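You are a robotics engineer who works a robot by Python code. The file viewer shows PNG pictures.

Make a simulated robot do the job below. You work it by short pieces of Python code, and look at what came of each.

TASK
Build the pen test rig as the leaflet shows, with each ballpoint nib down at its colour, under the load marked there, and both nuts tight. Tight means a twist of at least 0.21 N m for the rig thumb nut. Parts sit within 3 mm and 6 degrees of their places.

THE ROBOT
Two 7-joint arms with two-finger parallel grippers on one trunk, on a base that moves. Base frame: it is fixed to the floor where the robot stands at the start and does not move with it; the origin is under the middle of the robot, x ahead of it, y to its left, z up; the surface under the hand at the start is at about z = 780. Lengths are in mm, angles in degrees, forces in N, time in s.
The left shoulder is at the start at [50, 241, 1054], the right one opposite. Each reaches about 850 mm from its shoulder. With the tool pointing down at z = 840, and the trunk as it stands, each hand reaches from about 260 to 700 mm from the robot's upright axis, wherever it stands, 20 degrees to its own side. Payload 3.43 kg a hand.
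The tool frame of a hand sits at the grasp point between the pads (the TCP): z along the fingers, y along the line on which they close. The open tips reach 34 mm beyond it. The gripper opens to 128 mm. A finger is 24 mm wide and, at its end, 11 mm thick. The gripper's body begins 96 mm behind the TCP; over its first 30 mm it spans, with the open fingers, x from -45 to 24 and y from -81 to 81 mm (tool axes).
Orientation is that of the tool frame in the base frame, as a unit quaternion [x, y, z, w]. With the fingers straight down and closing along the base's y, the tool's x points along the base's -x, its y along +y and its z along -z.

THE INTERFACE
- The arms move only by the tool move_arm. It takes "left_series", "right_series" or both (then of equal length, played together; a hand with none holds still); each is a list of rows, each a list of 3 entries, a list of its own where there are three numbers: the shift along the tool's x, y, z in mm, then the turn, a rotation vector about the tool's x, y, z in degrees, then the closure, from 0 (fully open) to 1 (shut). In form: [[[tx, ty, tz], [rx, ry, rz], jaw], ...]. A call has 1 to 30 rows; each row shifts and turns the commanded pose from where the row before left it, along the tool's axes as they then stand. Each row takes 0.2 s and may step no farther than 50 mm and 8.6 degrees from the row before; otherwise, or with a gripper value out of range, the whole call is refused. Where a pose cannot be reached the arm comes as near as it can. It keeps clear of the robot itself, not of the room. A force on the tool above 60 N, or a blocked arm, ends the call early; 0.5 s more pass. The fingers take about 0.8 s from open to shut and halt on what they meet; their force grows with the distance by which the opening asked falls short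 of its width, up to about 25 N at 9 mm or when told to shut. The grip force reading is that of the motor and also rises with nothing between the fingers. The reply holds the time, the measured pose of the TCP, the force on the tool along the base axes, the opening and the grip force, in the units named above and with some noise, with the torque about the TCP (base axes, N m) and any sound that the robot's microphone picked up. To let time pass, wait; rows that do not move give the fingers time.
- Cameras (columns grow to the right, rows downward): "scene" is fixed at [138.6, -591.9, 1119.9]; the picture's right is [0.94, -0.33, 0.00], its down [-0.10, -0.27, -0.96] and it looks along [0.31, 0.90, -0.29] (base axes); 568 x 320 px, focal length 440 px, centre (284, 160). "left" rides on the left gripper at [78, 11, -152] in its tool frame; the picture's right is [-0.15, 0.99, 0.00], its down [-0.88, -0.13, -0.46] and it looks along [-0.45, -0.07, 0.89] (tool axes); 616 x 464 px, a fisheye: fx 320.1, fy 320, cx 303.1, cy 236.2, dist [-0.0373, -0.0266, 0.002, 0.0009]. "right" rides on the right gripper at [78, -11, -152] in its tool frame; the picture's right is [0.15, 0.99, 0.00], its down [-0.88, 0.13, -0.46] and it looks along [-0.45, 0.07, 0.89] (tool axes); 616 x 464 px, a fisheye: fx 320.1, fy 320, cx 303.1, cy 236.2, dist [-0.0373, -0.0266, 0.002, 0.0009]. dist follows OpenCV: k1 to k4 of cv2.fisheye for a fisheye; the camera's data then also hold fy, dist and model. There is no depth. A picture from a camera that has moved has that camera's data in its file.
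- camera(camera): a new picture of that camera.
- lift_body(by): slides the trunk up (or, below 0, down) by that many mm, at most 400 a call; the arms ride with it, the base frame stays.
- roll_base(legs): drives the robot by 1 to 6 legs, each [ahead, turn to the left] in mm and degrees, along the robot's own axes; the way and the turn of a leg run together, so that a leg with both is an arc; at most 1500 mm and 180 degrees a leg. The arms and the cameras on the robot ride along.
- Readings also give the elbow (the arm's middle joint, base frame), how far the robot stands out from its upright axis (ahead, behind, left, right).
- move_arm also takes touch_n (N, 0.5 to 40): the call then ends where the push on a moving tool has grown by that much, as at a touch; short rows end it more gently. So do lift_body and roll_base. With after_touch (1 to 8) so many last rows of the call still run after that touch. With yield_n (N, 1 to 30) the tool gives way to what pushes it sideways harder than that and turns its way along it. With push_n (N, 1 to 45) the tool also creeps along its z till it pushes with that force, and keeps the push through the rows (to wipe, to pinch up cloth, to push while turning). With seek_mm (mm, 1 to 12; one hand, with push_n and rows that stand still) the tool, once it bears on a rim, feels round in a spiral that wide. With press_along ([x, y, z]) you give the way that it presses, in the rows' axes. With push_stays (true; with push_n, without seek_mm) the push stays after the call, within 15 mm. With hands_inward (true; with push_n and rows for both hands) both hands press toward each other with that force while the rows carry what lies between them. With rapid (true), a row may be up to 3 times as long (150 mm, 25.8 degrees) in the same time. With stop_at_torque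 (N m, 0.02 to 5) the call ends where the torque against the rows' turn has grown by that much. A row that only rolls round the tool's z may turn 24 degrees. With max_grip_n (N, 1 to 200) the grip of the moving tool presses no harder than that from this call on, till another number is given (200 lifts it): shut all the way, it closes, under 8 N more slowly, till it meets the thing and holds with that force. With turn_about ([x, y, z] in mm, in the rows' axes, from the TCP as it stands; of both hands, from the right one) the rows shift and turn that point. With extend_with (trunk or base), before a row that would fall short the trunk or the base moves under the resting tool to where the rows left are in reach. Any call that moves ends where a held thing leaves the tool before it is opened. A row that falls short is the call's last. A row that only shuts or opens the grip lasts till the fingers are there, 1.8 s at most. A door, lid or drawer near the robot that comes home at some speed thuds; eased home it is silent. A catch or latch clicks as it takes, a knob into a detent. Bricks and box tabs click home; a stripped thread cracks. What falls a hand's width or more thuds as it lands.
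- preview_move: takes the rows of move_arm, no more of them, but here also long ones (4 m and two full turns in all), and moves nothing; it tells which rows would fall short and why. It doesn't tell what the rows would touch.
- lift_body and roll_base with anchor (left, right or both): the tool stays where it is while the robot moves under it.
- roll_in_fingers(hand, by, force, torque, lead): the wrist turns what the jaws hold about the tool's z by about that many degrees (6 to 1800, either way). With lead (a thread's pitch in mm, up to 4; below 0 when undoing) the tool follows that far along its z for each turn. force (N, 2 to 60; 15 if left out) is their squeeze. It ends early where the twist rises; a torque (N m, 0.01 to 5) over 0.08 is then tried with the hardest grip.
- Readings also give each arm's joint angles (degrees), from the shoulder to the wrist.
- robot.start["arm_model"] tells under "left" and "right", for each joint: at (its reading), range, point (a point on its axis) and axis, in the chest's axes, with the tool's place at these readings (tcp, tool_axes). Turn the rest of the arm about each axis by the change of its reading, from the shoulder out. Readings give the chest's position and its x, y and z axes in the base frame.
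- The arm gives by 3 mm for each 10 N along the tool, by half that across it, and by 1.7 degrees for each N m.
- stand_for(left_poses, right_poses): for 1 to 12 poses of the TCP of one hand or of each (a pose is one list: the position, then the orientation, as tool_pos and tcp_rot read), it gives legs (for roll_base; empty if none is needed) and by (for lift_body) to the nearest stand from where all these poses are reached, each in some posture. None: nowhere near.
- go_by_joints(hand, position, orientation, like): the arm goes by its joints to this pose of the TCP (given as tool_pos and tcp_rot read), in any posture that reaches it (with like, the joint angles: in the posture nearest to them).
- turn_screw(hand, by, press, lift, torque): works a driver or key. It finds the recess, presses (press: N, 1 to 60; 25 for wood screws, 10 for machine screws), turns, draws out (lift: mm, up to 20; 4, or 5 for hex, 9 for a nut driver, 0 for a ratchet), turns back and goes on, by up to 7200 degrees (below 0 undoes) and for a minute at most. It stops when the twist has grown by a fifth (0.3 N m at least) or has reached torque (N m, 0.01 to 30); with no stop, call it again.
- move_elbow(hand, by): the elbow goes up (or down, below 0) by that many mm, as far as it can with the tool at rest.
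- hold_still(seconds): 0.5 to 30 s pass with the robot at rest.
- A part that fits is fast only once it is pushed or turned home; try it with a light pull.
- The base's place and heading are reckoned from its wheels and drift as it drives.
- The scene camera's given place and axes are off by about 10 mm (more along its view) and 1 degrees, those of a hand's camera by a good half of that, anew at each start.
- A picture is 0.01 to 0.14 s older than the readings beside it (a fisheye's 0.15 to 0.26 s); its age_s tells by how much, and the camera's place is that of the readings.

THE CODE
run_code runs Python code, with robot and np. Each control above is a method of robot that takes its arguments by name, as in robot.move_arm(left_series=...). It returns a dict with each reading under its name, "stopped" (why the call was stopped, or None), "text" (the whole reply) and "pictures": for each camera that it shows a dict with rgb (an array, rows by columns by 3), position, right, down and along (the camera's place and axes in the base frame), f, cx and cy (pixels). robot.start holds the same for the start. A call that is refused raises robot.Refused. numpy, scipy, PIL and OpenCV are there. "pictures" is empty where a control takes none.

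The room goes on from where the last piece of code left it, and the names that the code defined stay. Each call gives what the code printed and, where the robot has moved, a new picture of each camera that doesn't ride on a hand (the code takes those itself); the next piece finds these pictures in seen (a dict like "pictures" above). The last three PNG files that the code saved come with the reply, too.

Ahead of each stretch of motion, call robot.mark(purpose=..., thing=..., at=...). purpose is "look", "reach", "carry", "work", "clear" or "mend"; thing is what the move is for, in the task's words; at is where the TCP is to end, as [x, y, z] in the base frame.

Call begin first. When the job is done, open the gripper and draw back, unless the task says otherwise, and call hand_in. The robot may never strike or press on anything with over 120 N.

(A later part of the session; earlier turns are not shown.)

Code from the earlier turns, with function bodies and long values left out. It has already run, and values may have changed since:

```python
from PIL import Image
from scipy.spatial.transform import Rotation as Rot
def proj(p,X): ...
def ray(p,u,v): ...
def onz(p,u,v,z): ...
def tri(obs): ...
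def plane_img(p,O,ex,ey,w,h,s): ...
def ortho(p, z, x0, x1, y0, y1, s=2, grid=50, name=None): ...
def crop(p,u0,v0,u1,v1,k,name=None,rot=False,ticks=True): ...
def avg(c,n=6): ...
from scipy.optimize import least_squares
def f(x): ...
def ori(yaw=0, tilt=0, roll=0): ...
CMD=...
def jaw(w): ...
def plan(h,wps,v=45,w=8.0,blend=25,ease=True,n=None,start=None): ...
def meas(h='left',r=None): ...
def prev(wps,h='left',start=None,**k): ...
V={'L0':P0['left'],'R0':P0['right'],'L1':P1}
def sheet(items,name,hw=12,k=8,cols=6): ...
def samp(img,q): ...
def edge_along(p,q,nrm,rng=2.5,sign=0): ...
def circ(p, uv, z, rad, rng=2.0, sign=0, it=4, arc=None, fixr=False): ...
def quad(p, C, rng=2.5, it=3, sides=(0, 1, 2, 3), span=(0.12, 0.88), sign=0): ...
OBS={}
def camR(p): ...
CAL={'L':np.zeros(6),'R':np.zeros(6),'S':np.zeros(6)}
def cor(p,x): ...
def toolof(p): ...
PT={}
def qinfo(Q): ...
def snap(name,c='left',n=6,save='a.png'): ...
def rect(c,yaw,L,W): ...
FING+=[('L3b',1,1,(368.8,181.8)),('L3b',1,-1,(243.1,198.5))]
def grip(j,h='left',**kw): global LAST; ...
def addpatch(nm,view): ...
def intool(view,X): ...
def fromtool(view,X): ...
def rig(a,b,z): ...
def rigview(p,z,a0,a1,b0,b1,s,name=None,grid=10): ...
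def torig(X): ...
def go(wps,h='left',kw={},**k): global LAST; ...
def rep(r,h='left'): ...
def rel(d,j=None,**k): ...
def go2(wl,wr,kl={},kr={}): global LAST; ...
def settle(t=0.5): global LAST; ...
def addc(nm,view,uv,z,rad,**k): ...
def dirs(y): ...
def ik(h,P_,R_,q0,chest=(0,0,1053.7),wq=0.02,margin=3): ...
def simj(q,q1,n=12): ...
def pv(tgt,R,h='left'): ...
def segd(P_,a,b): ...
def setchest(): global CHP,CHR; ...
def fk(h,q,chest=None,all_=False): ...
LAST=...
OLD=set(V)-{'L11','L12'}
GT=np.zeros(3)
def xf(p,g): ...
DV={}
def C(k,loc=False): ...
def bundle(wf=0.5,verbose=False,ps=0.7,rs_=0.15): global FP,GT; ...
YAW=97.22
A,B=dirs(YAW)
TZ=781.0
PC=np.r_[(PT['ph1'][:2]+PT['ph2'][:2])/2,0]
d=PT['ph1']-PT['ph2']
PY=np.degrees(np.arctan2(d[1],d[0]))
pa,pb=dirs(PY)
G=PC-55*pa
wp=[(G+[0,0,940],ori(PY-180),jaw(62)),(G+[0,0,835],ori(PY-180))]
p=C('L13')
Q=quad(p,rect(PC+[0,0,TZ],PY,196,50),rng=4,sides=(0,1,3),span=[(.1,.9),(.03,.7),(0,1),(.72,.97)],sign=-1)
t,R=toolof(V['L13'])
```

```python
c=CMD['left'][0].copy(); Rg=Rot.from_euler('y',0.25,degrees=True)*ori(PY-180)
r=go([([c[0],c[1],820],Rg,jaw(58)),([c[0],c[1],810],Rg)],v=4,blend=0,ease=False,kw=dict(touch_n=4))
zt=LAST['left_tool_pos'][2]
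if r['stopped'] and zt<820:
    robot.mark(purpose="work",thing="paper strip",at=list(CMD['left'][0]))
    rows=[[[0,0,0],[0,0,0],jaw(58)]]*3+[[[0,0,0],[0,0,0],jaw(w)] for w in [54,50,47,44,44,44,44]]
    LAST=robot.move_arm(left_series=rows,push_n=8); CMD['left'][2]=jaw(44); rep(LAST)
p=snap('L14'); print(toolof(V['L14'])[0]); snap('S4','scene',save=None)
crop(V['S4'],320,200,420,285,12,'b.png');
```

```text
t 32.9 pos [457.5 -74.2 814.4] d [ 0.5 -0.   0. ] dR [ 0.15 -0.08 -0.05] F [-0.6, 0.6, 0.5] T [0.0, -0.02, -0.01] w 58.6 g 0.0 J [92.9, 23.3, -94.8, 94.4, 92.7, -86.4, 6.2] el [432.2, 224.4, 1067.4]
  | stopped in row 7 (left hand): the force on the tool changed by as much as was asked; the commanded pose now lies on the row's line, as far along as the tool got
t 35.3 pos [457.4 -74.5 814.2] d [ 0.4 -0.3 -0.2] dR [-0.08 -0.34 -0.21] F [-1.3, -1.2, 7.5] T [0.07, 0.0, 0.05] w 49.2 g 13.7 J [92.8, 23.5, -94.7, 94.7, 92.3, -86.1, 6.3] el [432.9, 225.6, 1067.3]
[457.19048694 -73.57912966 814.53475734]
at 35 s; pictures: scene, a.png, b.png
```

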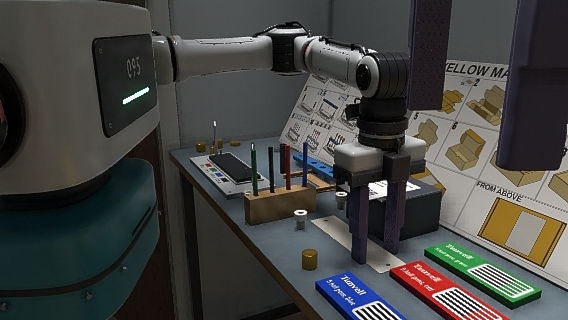

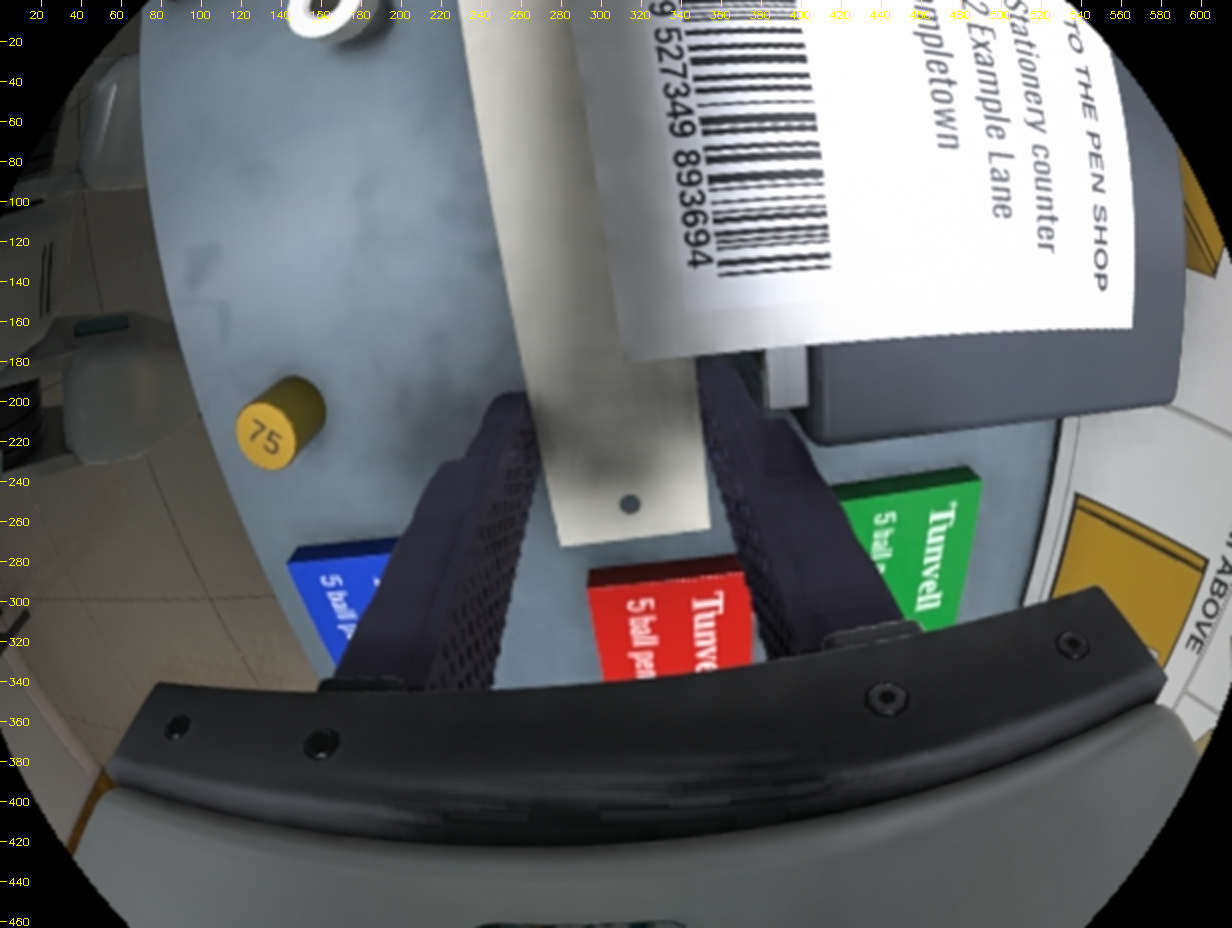

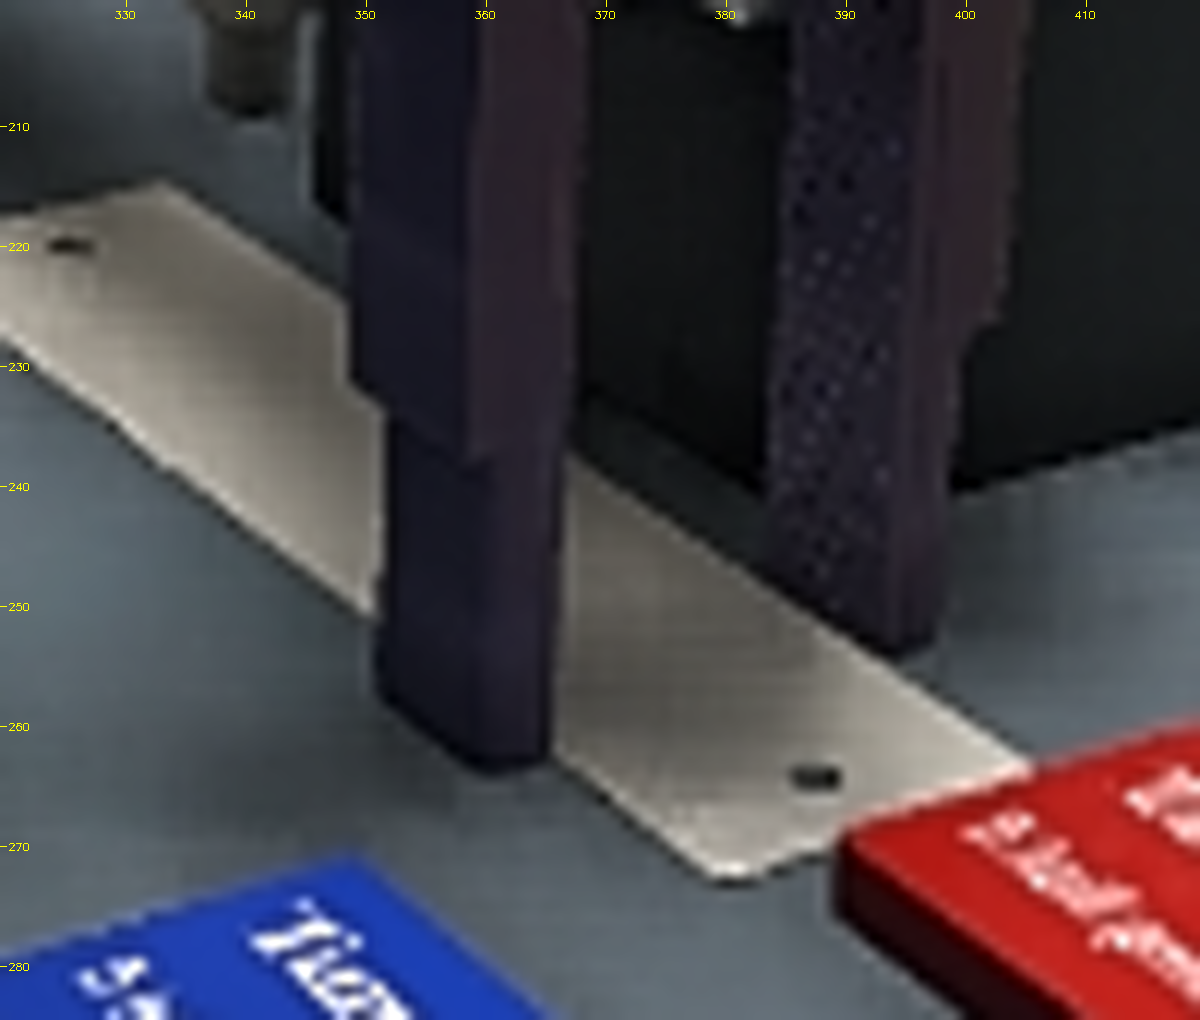

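```python
p=C('L14'); Q=quad(p,rect(PC+[.8,0,TZ],PY,196,50),rng=4,sides=(0,1,3),span=[(.1,.9),(.33,.7),(0,1),(.88,.99)],sign=-1); print(intool('L14',Q).round(1)); 
h14=circ(p,(314.7,251.5),TZ,3.2,sign=1); print(h14,intool('L14',onz(p,*h14[0],TZ)))
robot.mark(purpose="carry",thing="paper strip",at=list(rig(-54,0,837)))
CMD['left'][0][2]=812.5
r=go([(CMD['left'][0]+[0,0,40]-5*pb-3*pa,None)],v=10)
p=snap('L15'); print(toolof(V['L15'])[0]); snap('S5','scene',save=None)
crop(V['S5'],290,170,420,285,10,'b.png');
```

```text
[[-44.1  25.   33.4]
 [-44.1 -25.2  33.4]
 [152.2 -25.4  34. ]
 [152.3  24.1  34. ]]
(array([314.61545568, 251.79132779]), np.float64(3.4224050308289264), np.float64(0.11549565709190772)) [-31.08554425  -0.20013842  33.44860152]
t 36.8 pos [452.9 -78.2 850.7] d [ 0.5 -0.4 -1.8] dR [-0.09 -0.17 -0.21] F [1.2, -0.4, 0.0] T [-0.01, 0.0, 0.0] w 49.2 g 13.6 J [95.8, 23.2, -91.9, 94.9, 95.4, -89.9, 6.8] el [429.6, 223.8, 1084.9]
[453.29706469 -76.05518573 850.58098861]
at 37 s; pictures: scene, a.png, b.png
```

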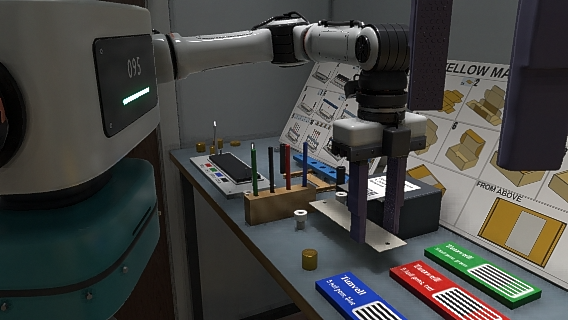

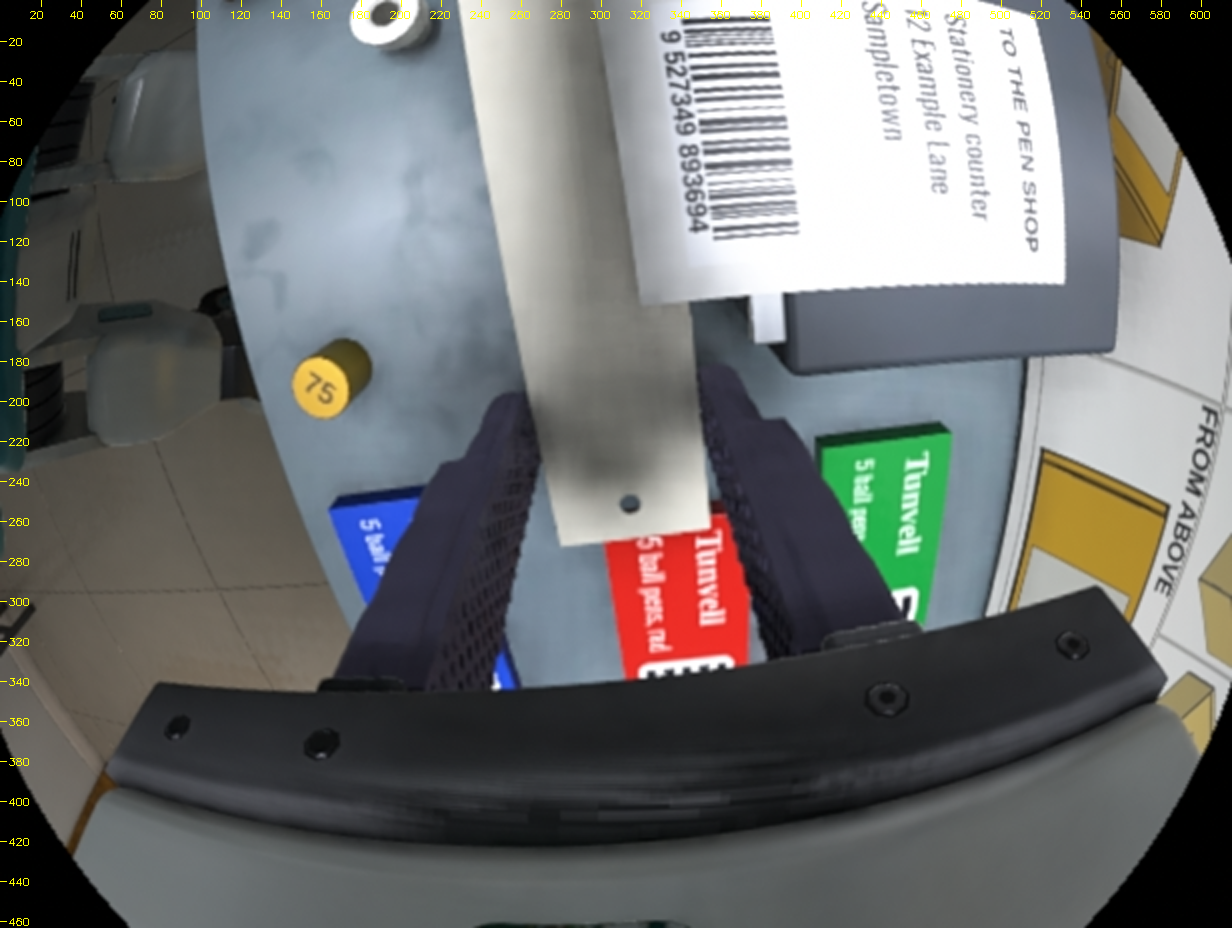

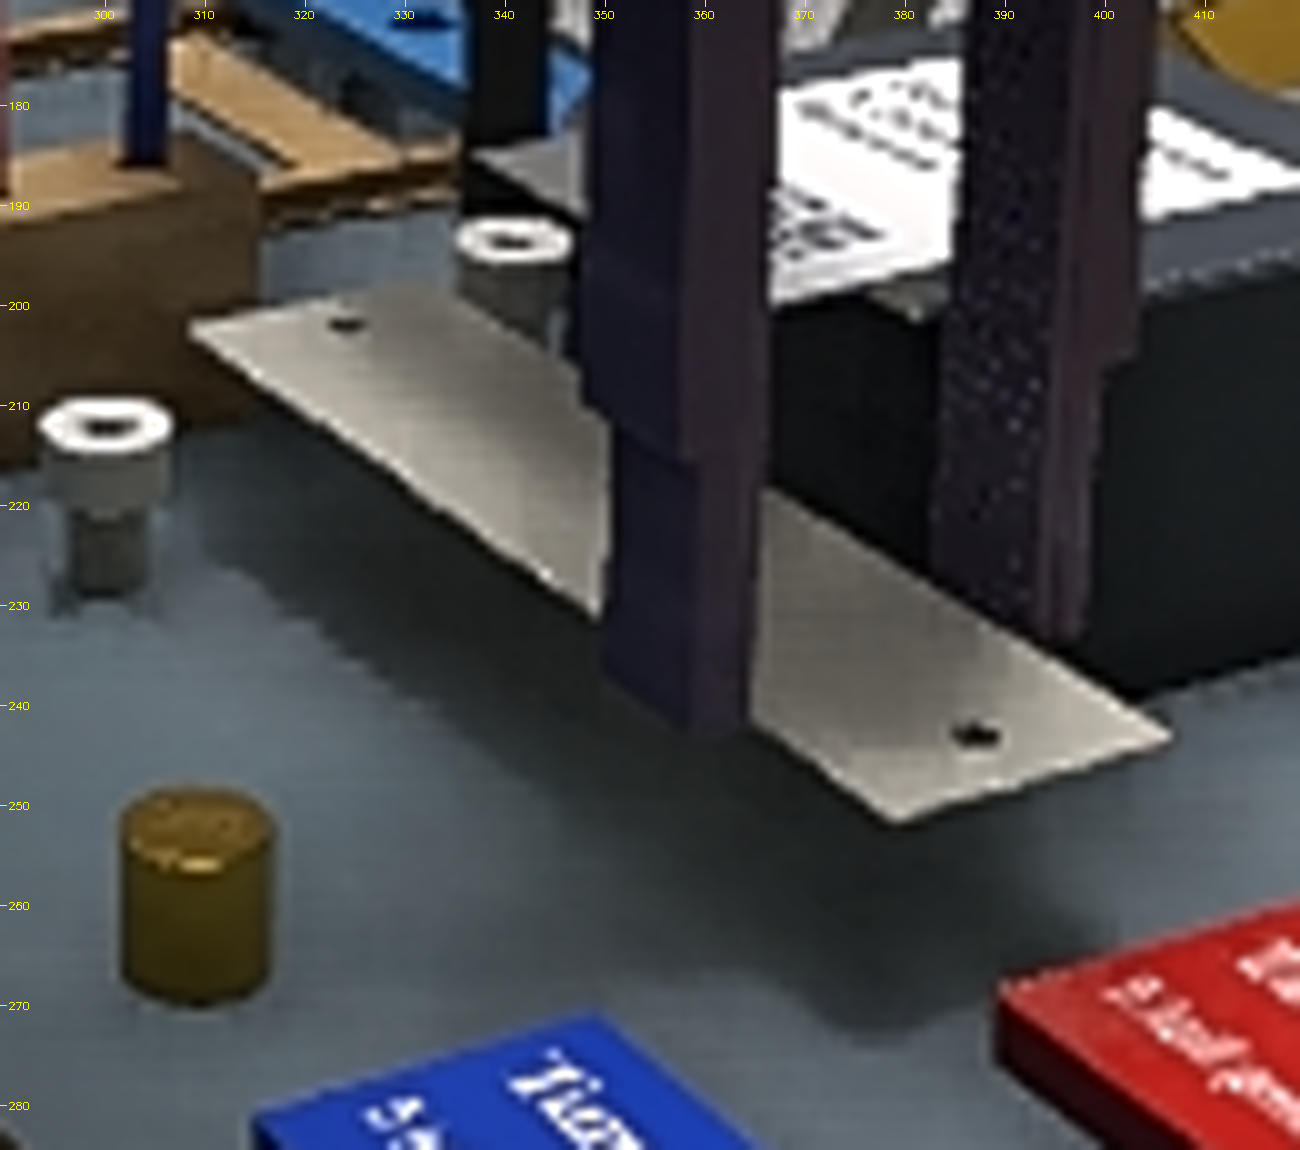

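```python
c=CMD['left'][0].copy(); Rr=ori(YAW-180)
T=rig(0.8-53.9,-0.6,860)
wp=[(c+[0,0,8]-28*pb,None),(c+[0,0,122]-36*pb-4*pa,None),(rig(-54,2,972),Rr),(T,Rr)]
prev(wp,v=36,blend=22)
r=go(wp,v=36,blend=22)
settle(); p=snap('L16'); print(toolof(V['L16'])[0])
```

```text
21 left hand would fall short: row 16, 17 (row 16: joint 6 at its end (1 is at the shoulder); short by 32.0 mm and 0.0 degrees; another posture of the arm reaches the last pose; with extend_with the robot looks for a place from which the rows are in reach)
t 40.5 pos [360.8 265.2 969.9] d [ 12.4 -59.3 109.9] dR [0.15 0.17 0.07] F [0.2, 0.8, 0.1] T [0.01, 0.0, -0.01] w 49.2 g 13.6 J [107.1, 89.1, -72.0, 131.5, 115.3, -115.5, -16.6] el [235.1, 504.1, 1069.3]
  | left hand out of reach, approached as far as the arm can: row 16 (row 16: joint 6 at its end (1 is at the shoulder); short by 33.0 mm and 0.0 degrees)
[360.8329731  266.68834226 968.10413499]
at 41 s; pictures: scene, a.png
```

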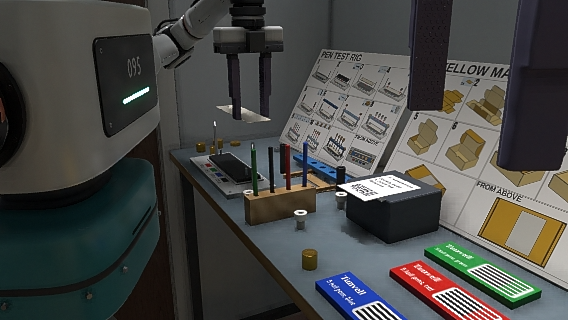

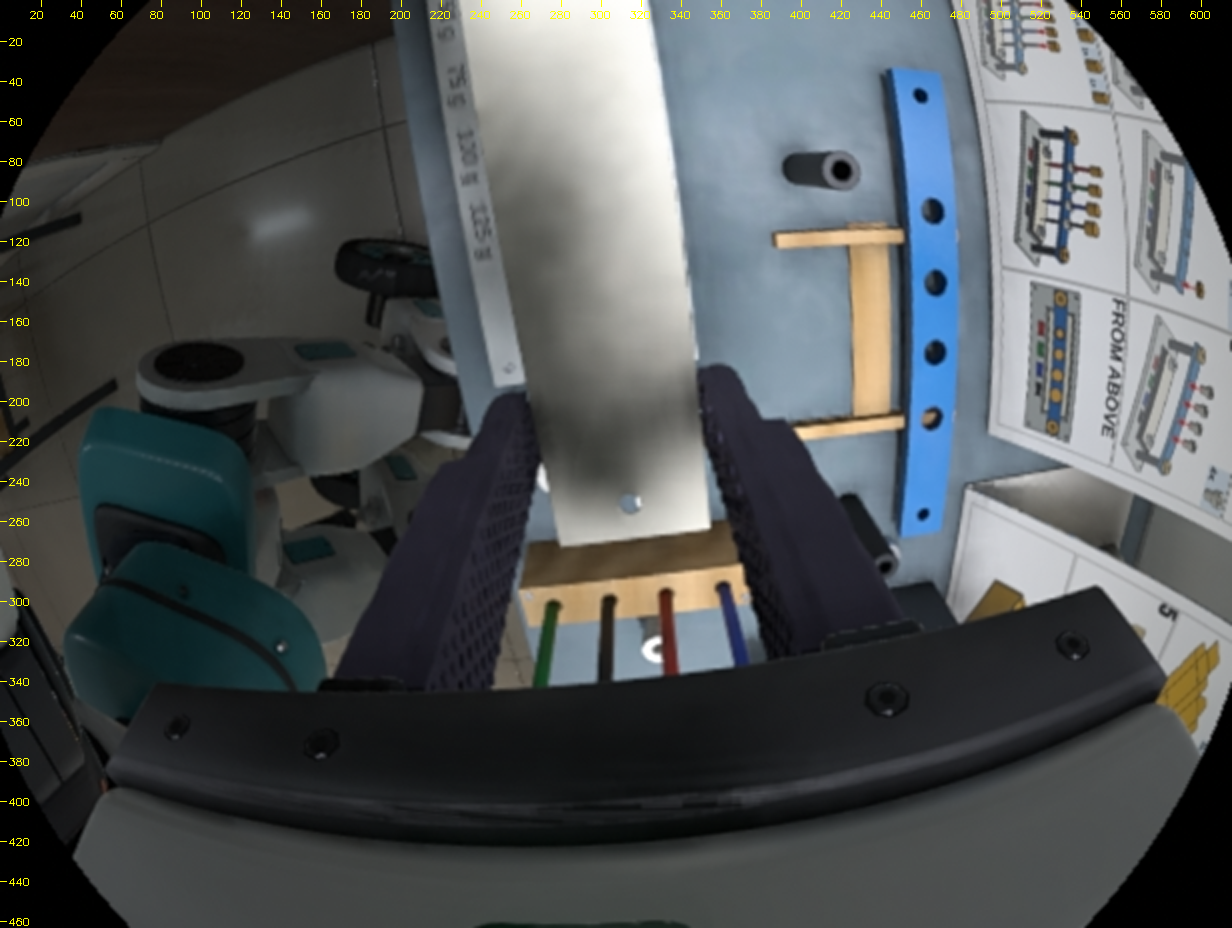

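```python
LAST=robot.lift_body(by=110,anchor='left'); setchest()
for h in ['left','right']:
    p_,R_=meas(h); CMD[h][0]=p_; CMD[h][1]=R_
rep(LAST); print(LAST['chest position'],LAST['robot x, y, heading'],LAST['stands out'])
def ok(wps,h='left',**k):
    rows,end=plan(h,wps,**k); t=robot.preview_move(**{h+'_series':rows[:30]})['text']
    if 'every row is in reach' not in t: print(t); return False
    return True
def sgo(wps,kw={},**k):
    assert ok(wps,**k),'not in reach'
    return go(wps,kw=kw,**k)
wp=[(rig(-54,0,950),Rr),(T,Rr)]
print(ok(wp))
for name,w in [('ring1',[([501,524,960],Rr),([501,524,816],Rr)]),('nut1',[([406,600,960],ori(60)),([406,631,816],ori(97))]),('w100',[([300,590,960],ori(60)),([298,610,816],ori(97))]),('bu1',[([328,180,1000],Rr),([328,180,830],Rr)]),('pg',[([321,109,1030],Rr),([321,109,900],Rr)]),('red',[(rig(60,0,1040),Rr),(rig(60,0,900),Rr)]),('stud1',[(rig(125,0,1020),Rr),(rig(125,0,900),Rr)])]:
    print(name,ok(w))
```

```text
t 43.5 pos [361.5 264.6 968.9] d [0. 0. 0.] dR [0. 0. 0.] F [0.0, 0.3, -0.2] T [0.0, -0.05, 0.0] w 49.2 g 14.2 J [109.6, 97.3, -98.9, 139.6, 96.7, -98.8, -21.7] el [200.6, 514.5, 1158.4]
[-0.8, -0.7, 1167.5] [-2.8, -2.9, -17.8] [469.0, 280.0, 614.0, 523.0]
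True
ring1 True
nut1 True
w100 True
left hand would fall short: row 3, 4 (row 3: joint 4 at its end (1 is at the shoulder); short by 30.0 mm and 0.0 degrees; another posture of the arm reaches the last pose; with extend_with the robot looks for a place from which the rows are in reach)
bu1 False
pg True
red True
stud1 True
at 43 s; pictures: scene
```

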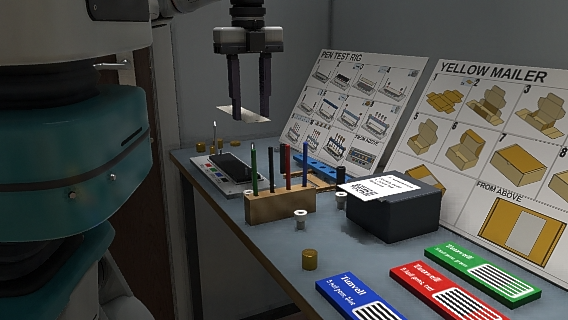

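```python
r=sgo([(rig(-54,0,945),Rr),(T,Rr)],v=30,blend=25)
settle(); p=snap('L17'); print(toolof(V['L17'])[0])
```

```text
t 45.2 pos [349.9 326.1 860.8] d [1.5 1.6 0.8] dR [ 0.01 -0.16 -0.  ] F [0.4, -0.2, -1.4] T [-0.02, 0.01, -0.02] w 49.2 g 13.4 J [99.6, 111.0, -114.7, 136.8, 75.9, -81.7, -37.2] el [128.0, 525.8, 1145.8]
[348.43451326 328.27322604 860.60264954]
at 46 s; pictures: scene, a.png
```

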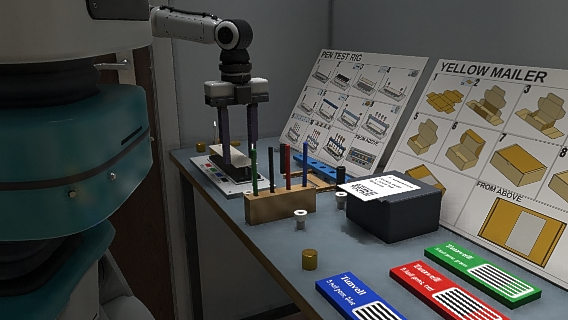

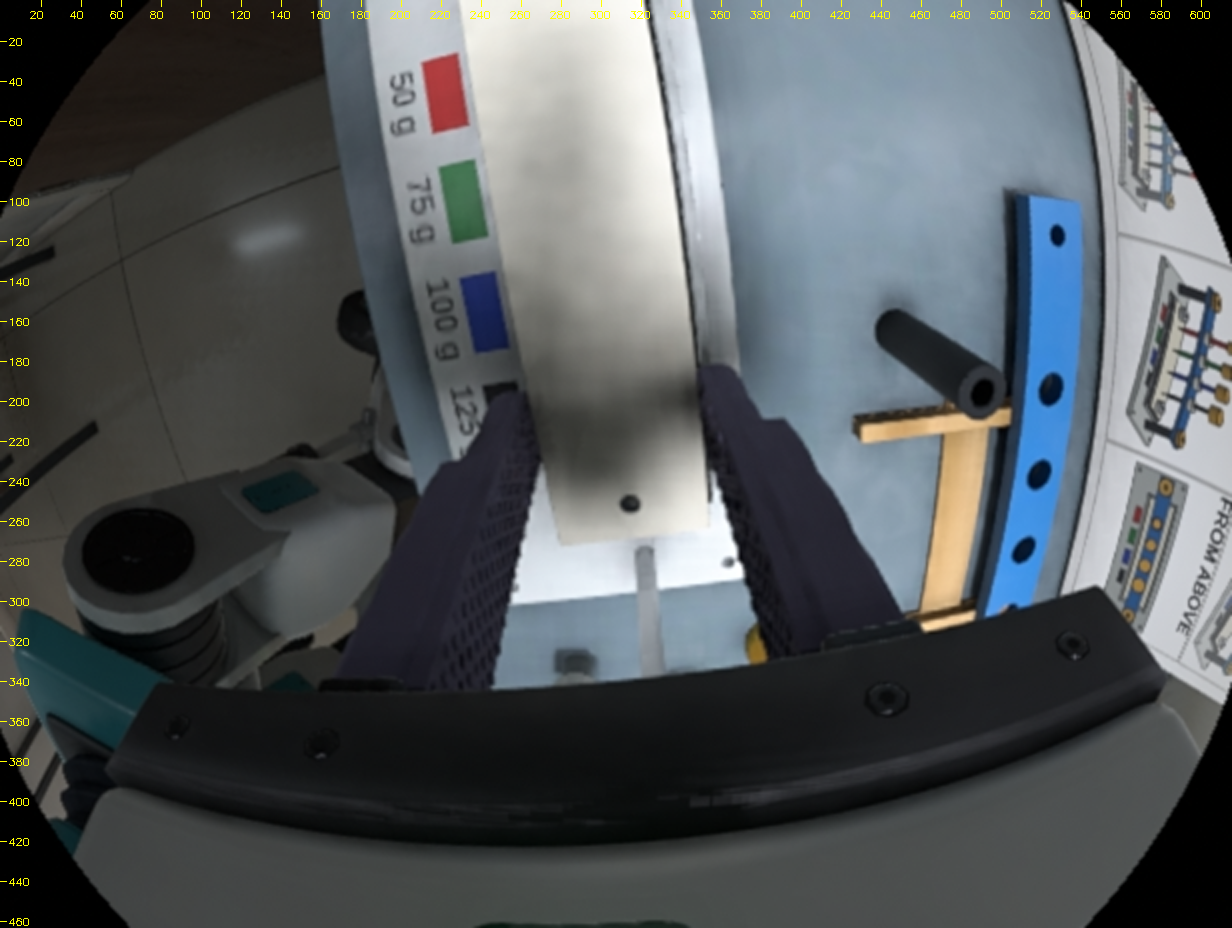

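```python
def localize(view,obs,ps=2.0,rs_=0.25,quiet=False):
    X=np.array([x for x,q in obs]); Q=np.array([q for x,q in obs])
    def f(d):
        DV[view]=d; return np.r_[((proj(C(view,True),X)-Q)/0.25).ravel(),d[:3]/ps,d[3:]/rs_]
    s_=least_squares(f,np.zeros(6),loss='soft_l1',f_scale=2); DV[view]=s_.x
    if not quiet: print('loc',view,s_.x.round(2),'res',(s_.fun[:-6]*.25).round(1))
    return C(view,True)
def truetool(view):
    p=C(view,True); p0=cor(V[view],CAL[view[0]]); t,R=toolof(V[view]); dR=Rot.from_matrix(camR(p)@camR(p0).T)
    return p['position']+dR.apply(t-p0['position']),dR*R
def patchobs(view,names,rng=4):
    o=[]
    for nm in names:
        p=C(view); Q=quad(p,rect(PT[nm],YAW,28,13.2),rng=rng,it=5,sign=1); print(nm,qinfo(Q)); o.append((PT[nm],proj(p,Q.mean(0)))); OBS[nm][view]=o[-1][1]
    return o
PZ=802.7
for v in ['L9','L10','L11']:
    try:
        Q=quad(C(v,True),rect(rig(0,0,PZ),YAW,200,56),rng=2.5,sides=(0,1,2,3),sign=1); print(v,torig(Q).tolist(),torig(Q.mean(0)))
    except Exception as ex: print(v,'fail')
print({k:torig(PT[k]).tolist() for k in ['stud1','stud2','red','green','blue','black','sc1','sc2']})
o=patchobs('L17',['red','green','blue'])
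addc('sc2','L17',(363.5,280.5),792.7,2.8,sign=1); addc('bh1','L17',(528.5,117),801.9,4.5,sign=1); addc('sp1','L17',(490.5,195.5),850,4.5,sign=1)
o+=[(PT[k],OBS[k]['L17']) for k in ['sc2','bh1','sp1']]
p=localize('L17',o)
t,R=truetool('L17'); print(torig(t))
print('holes',torig(t+R.apply([-31.1,-0.2,33.45])),torig(t+R.apply([138.9,-0.6,33.9])))
zp=(t+R.apply([0,0,33.5]))[2]
Q=quad(p,rect(rig(4,0,zp),YAW,196,50),rng=4,sides=(0,1,3),span=[(.1,.9),(.35,.75),(0,1),(.25,.65)]); print(torig(Q))
hh=circ(p,(314.7,251.5),zp,3.2,sign=1); print(hh,torig(onz(p,*hh[0],zp)))
a=rigview(C('L9',True),817,-105,-65,-15,15,14,grid=5); b=rigview(C('L9',True),817,65,105,-15,15,14,grid=5)
a2=rigview(C('L10',True),817,-105,-65,-15,15,14,grid=5); b2=rigview(C('L11',True),817,65,105,-15,15,14,grid=5)
Image.fromarray(np.vstack([np.hstack([b,a]),np.hstack([b2,a2])])).save('a.png')
crop(p,270,220,370,310,10,'b.png');
```

```text
L9 [[-99.98, 28.09, 802.7], [-100.57, -28.81, 802.7], [101.18, -28.83, 802.7], [101.07, 27.18, 802.7]] [ 4.200e-01 -5.900e-01  8.027e+02]
L10 [[-100.1, 27.84, 802.7], [-100.04, -28.96, 802.7], [98.65, -28.91, 802.7], [101.32, 27.39, 802.7]] [-4.000e-02 -6.600e-01  8.027e+02]
L11 [[-102.17, 27.53, 802.7], [-102.12, -28.22, 802.7], [100.97, -28.57, 802.7], [100.94, 27.41, 802.7]] [-5.900e-01 -4.600e-01  8.027e+02]
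{'stud1': [125.05, -0.13, 886.25], 'stud2': [-125.12, 0.49, 886.25], 'red': [60.06, -42.6, 792.76], 'green': [20.08, -42.6, 792.7], 'blue': [-19.89, -42.56, 792.72], 'black': [-59.92, -42.51, 792.68], 'sc1': [134.87, -57.13, 792.58], 'sc2': [-134.72, 34.17, 792.74]}
red (array([293.91, 432.98, 792.76]), array([12.7, 27.6, 12.8, 27.8]), np.float64(97.0))
green (array([298.83, 393.39, 792.7 ]), array([12.8, 27.7, 12.9, 27.8]), np.float64(96.87))
blue (array([303.78, 353.81, 792.72]), array([12.8, 27.6, 12.6, 27.7]), np.float64(97.32))
sc2 L17 [363.75 280.8 ] r 2.48 e 0.11 [393.6 249.5 792.7]
bh1 L17 [528.36 117.31] r 4.33 e 0.06 [520.3 396.1 801.9]
sp1 L17 [490.89 196.1 ] r 4.4 e 0.13 [456.8 345.3 850. ]
loc L17 [-1.24  0.96  0.31 -0.11  0.08 -0.14] res [-0.1 -0.1 -0.1 -0.  -0.   0.   0.4  0.   0.1  0.2 -0.2 -0.1]
[-50.52  -1.29 860.9 ]
holes [-81.6   -1.17 827.44] [ 88.39  -2.34 827.07]
[[-94.79  23.91 827.4 ]
 [-94.54 -26.54 827.4 ]
 [102.   -26.38 827.4 ]
 [102.    23.58 827.4 ]]
(array([314.66085474, 251.48417491]), np.float64(3.2290851437809), np.float64(0.09622124261633781)) [-81.39  -1.12 827.4 ]
at 46 s; pictures: a.png, b.png
```

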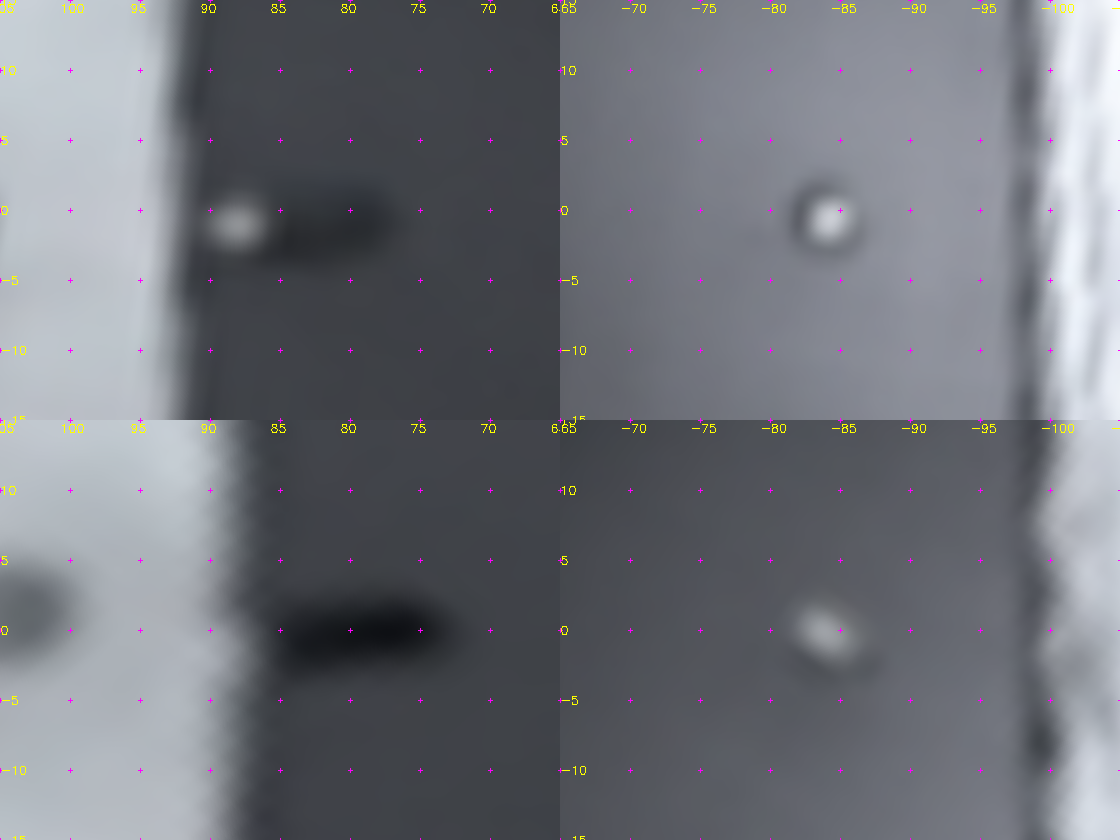

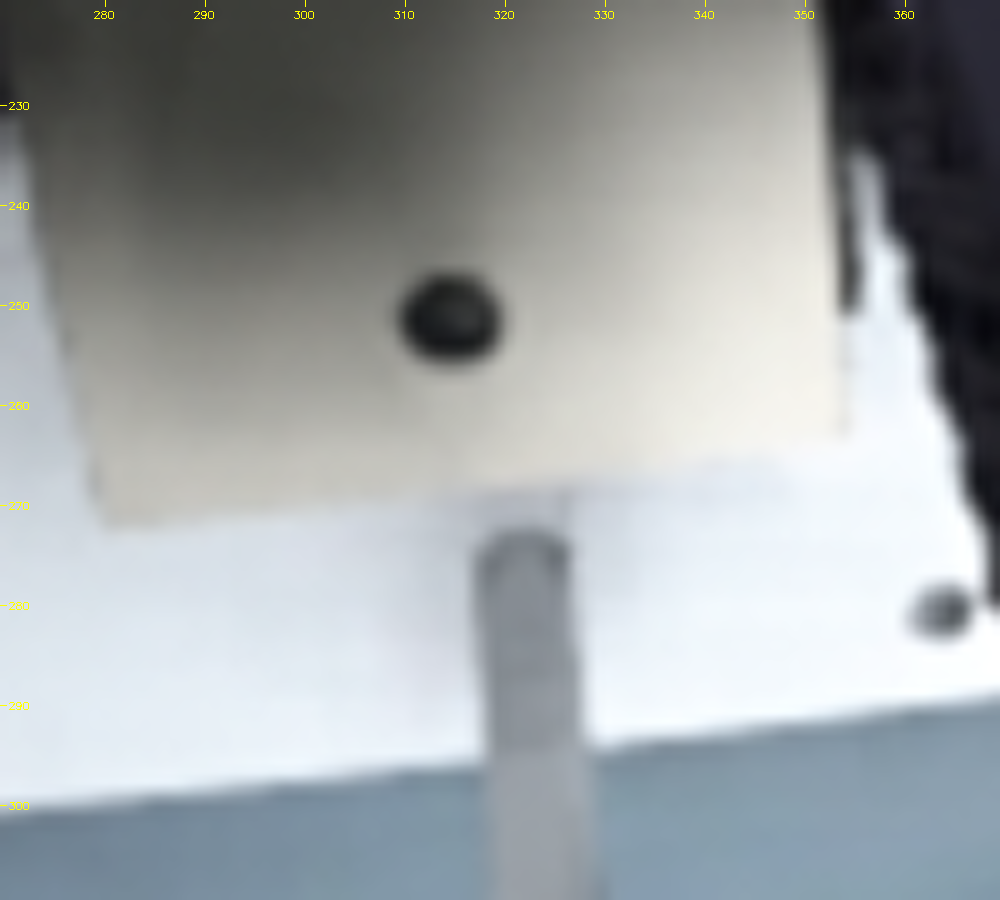

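```python
PIN={'r':rig(-84.1,-0.55,820.7),'l':rig(85.9,-0.95,820.7)}
def papercheck(view):
    settle(); snap(view,save=None)
    o=patchobs(view,['red','green','blue'])
    for k,rad in [('bh1',4.5),('sp1',4.5)]:
        q_,_,_=circ(C(view),proj(C(view),PT[k]),PT[k][2],rad,sign=1,rng=3.5); o.append((PT[k],q_))
    p=localize(view,o); t,R=truetool(view); zp=(t+R.apply([0,0,33.5]))[2]
    Q=quad(p,t+R.apply([[-44.1,25,33.5],[-44.1,-25,33.5],[152,-25,33.5],[152,25,33.5]])*[1,1,0]+[0,0,zp-t[2]],rng=2.5,sides=(0,1,3),span=[(.1,.9),(.35,.75),(0,1),(.25,.65)])
    hh=circ(p,(314.7,251.5),zp,3.2,sign=1); hr=onz(p,*hh[0],zp); d=(Q[2]+Q[3]-Q[0]-Q[1]); d/=np.linalg.norm(d)
    print('tool',torig(t),'holes',torig(hr),torig(hr+170*d),'pins',torig(PIN['r']),torig(PIN['l']))
    crop(p,200,150,400,310,6,'a.png'); return hr,hr+170*d
r=rel(-2.7*A+0.6*B-[0,0,4.5],n=3,ease=False)
hr,hl=papercheck('L18')
```

```text
t 46.7 pos [348.6 322.7 856.9] d [-0.7  0.8  1.4] dR [ 0.01 -0.16 -0.  ] F [0.1, -0.1, 0.0] T [0.01, 0.02, 0.01] w 49.2 g 13.7 J [99.2, 110.0, -115.6, 136.7, 75.2, -80.7, -36.2] el [130.7, 521.8, 1142.5]
red (array([294.53, 432.02, 792.76]), array([12.8, 27.9, 12.7, 27.7]), np.float64(97.24))
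green (array([299.56, 392.3 , 792.7 ]), array([12.9, 27.7, 12.8, 28. ]), np.float64(97.27))
blue (array([304.58, 352.53, 792.72]), array([12.8, 27.8, 12.9, 28. ]), np.float64(97.53))
loc L18 [-2.12 -0.03  0.86 -0.02 -0.01 -0.03] res [-0.  -0.1 -0.   0.   0.1  0.1  0.1  0.1 -0.1 -0.1]
tool [-53.96  -1.08 856.33] holes [-84.6   -0.9  822.83] [ 85.4   -0.93 822.83] pins [-8.410e+01 -5.500e-01  8.207e+02] [ 85.9   -0.95 820.7 ]
at 47 s; pictures: scene, a.png
```

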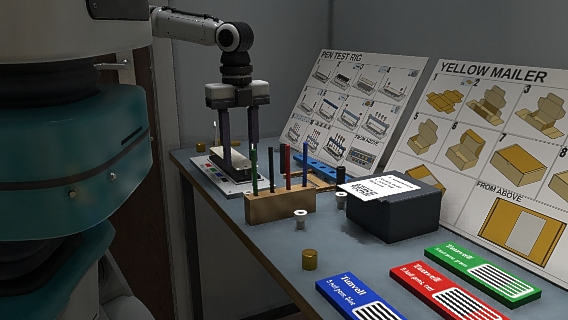

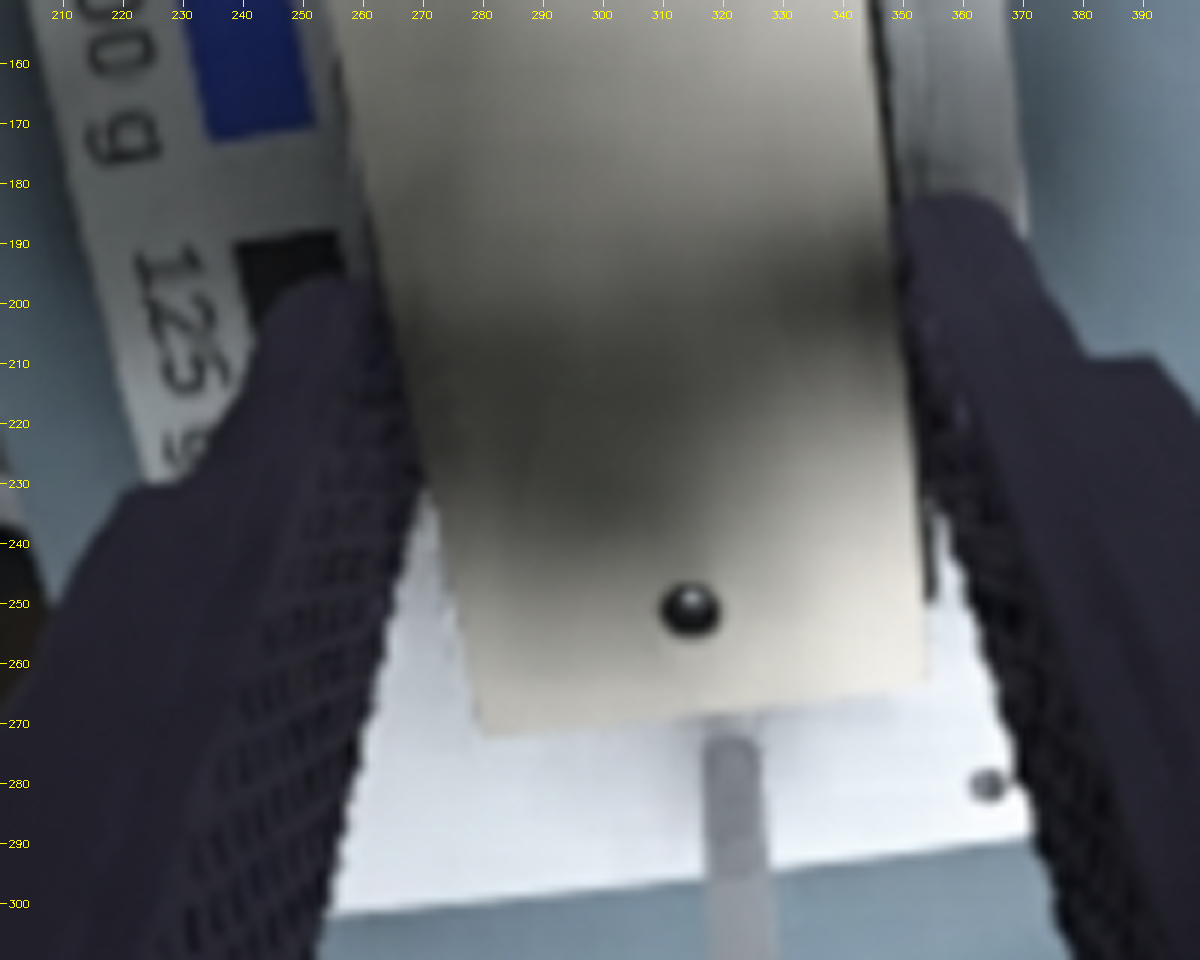

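```python
c=CMD['left'][0]+0.4*A+0.2*B
r=go([(c-[0,0,3],None),(c-[0,0,22],None)],v=3,blend=0,ease=False,kw=dict(touch_n=2.5))
hr,hl=papercheck('L19'); snap('S6','scene',save=None); crop(V['S6'],190,120,280,200,12,'b.png');
```

```text
t 49.4 pos [350.1 323.5 837.9] d [0.6 1.1 0. ] dR [ 0.01 -0.16 -0.  ] F [0.3, -0.2, 0.7] T [0.0, 0.02, -0.02] w 49.2 g 13.7 J [98.4, 108.9, -118.9, 135.5, 72.7, -77.4, -35.5] el [137.0, 526.7, 1146.6]
  | stopped in row 8 (left hand): the force on the tool changed by as much as was asked; the commanded pose now lies on the row's line, as far along as the tool got
Traceback (most recent call last):
  File "code50", line 4, in <module>
    hr,hl=papercheck('L19'); snap('S6','scene',save=None); crop(V['S6'],190,120,280,200,12,'b.png');
          ~~~~~~~~~~^^^^^^^
  File "code49", line 5, in papercheck
    o=patchobs(view,['red','green','blue'])
  File "code48", line 15, in patchobs
    p=C(view); Q=quad(p,rect(PT[nm],YAW,28,13.2),rng=rng,it=5,sign=1); print(nm,qinfo(Q)); o.append((PT[nm],proj(p,Q.mean(0)))); OBS[nm][view]=o[-1][1]
                 ~~~~^^^^^^^^^^^^^^^^^^^^^^^^^^^^^^^^^^^^^^^^^^^^^^^^
  File "code7", line 58, in quad
    vx,vy,x0,y0=cv2.fitLine(W.astype(np.float32),cv2.DIST_WELSCH,0.5,.01,.01).ravel(); L.append((np.array([x0,y0]),np.array([vx,vy])))
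                ~~~~~~~~~~~^^^^^^^^^^^^^^^^^^^^^^^^^^^^^^^^^^^^^^^^^^^^^^^^^^
cv2.error: OpenCV(4.12.0) /io/opencv/modules/imgproc/src/linefit.cpp:618: error: (-215:Assertion failed) npoints2 >= 0 || npoints3 >= 0 in function 'fitLine'
at 50 s; pictures: scene
```

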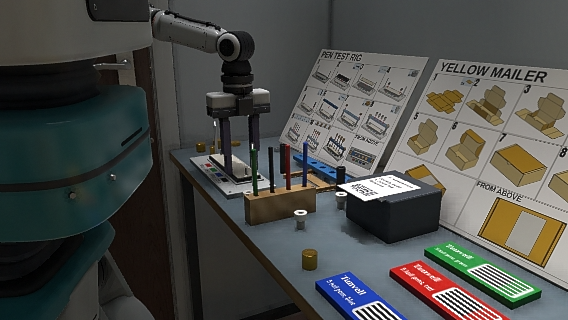

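```python
crop(V['L19'],0,0,616,464,2,'a.png'); snap('S6','scene',save=None); crop(V['S6'],190,120,280,200,12,'b.png');
```

```text
at 50 s; pictures: a.png, b.png
```

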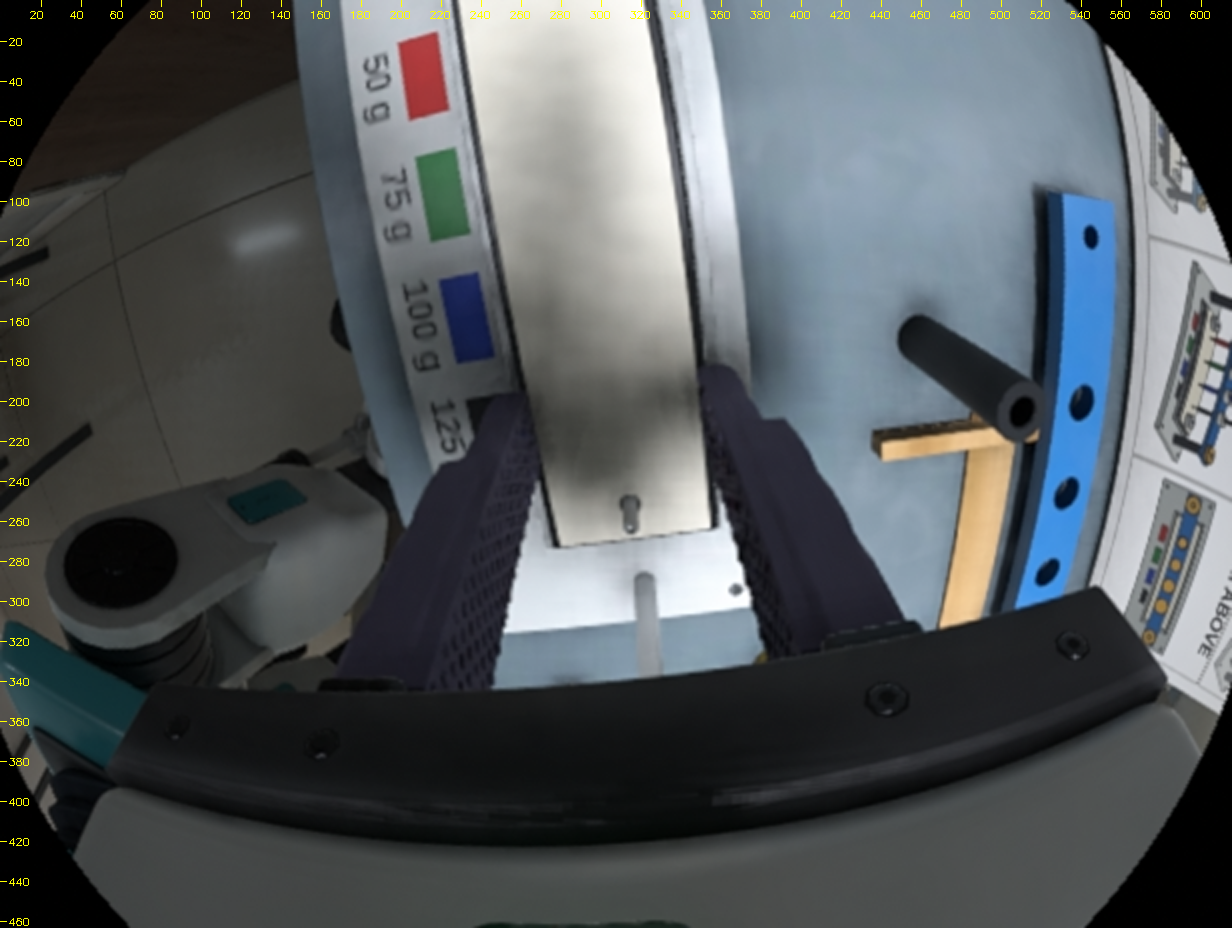

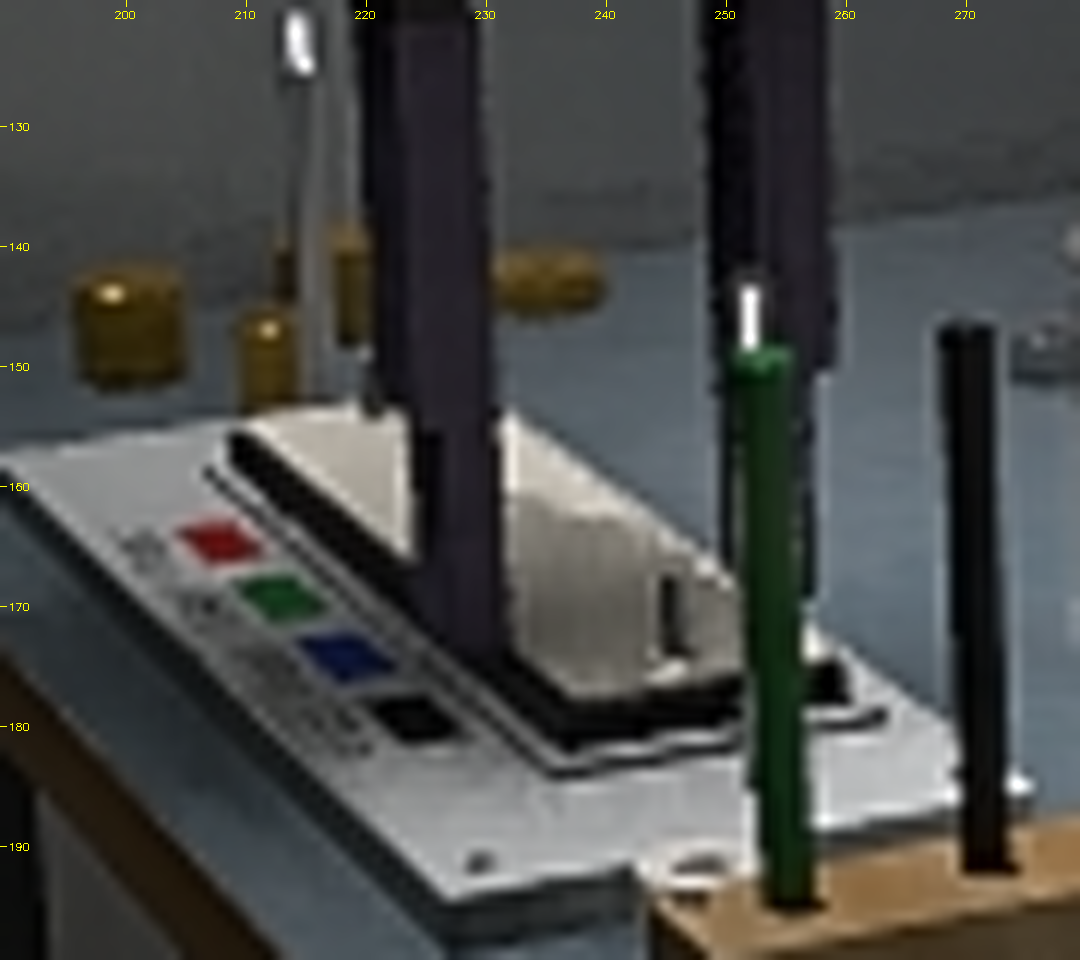

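```python
robot.mark(purpose="clear",thing="paper strip",at=list(CMD['left'][0]+[0,0,50]))
c=CMD['left'][0].copy()
r=go([(c+[0,0,1.0],None,jaw(62))],n=1,ease=False)
r1=PT['ring1']
robot.mark(purpose="reach",thing="left ring weight",at=[r1[0],r1[1],816.5])
r=sgo([(c+[0,0,85],None,jaw(62)),([r1[0],r1[1],925],Rr,jaw(42)),([r1[0],r1[1],845],Rr)],v=42,blend=45)
settle(); p=snap('L20'); print(toolof(V['L20'])[0])
```

```text
t 50.5 pos [350.2 323.2 838.8] d [ 0.7  0.8 -0.1] dR [ 0.01 -0.16 -0.  ] F [0.3, -0.4, 0.4] T [-0.02, 0.0, 0.0] w 62.4 g 0.0 J [98.4, 109.0, -118.6, 135.6, 72.8, -77.5, -35.5] el [136.9, 523.6, 1147.5]
t 53.4 pos [502.1 523.9 844.9] d [ 1.2 -0.7 -0.1] dR [ 0.01 -0.16 -0.16] F [-0.5, 0.3, 0.8] T [-0.01, -0.02, 0.0] w 42.2 g 0.0 J [93.4, 94.9, -109.0, 78.8, 92.8, -74.3, -81.3] el [212.9, 512.4, 1161.3]
[504.32774423 525.00867493 845.73469902]
at 54 s; pictures: scene, a.png
```

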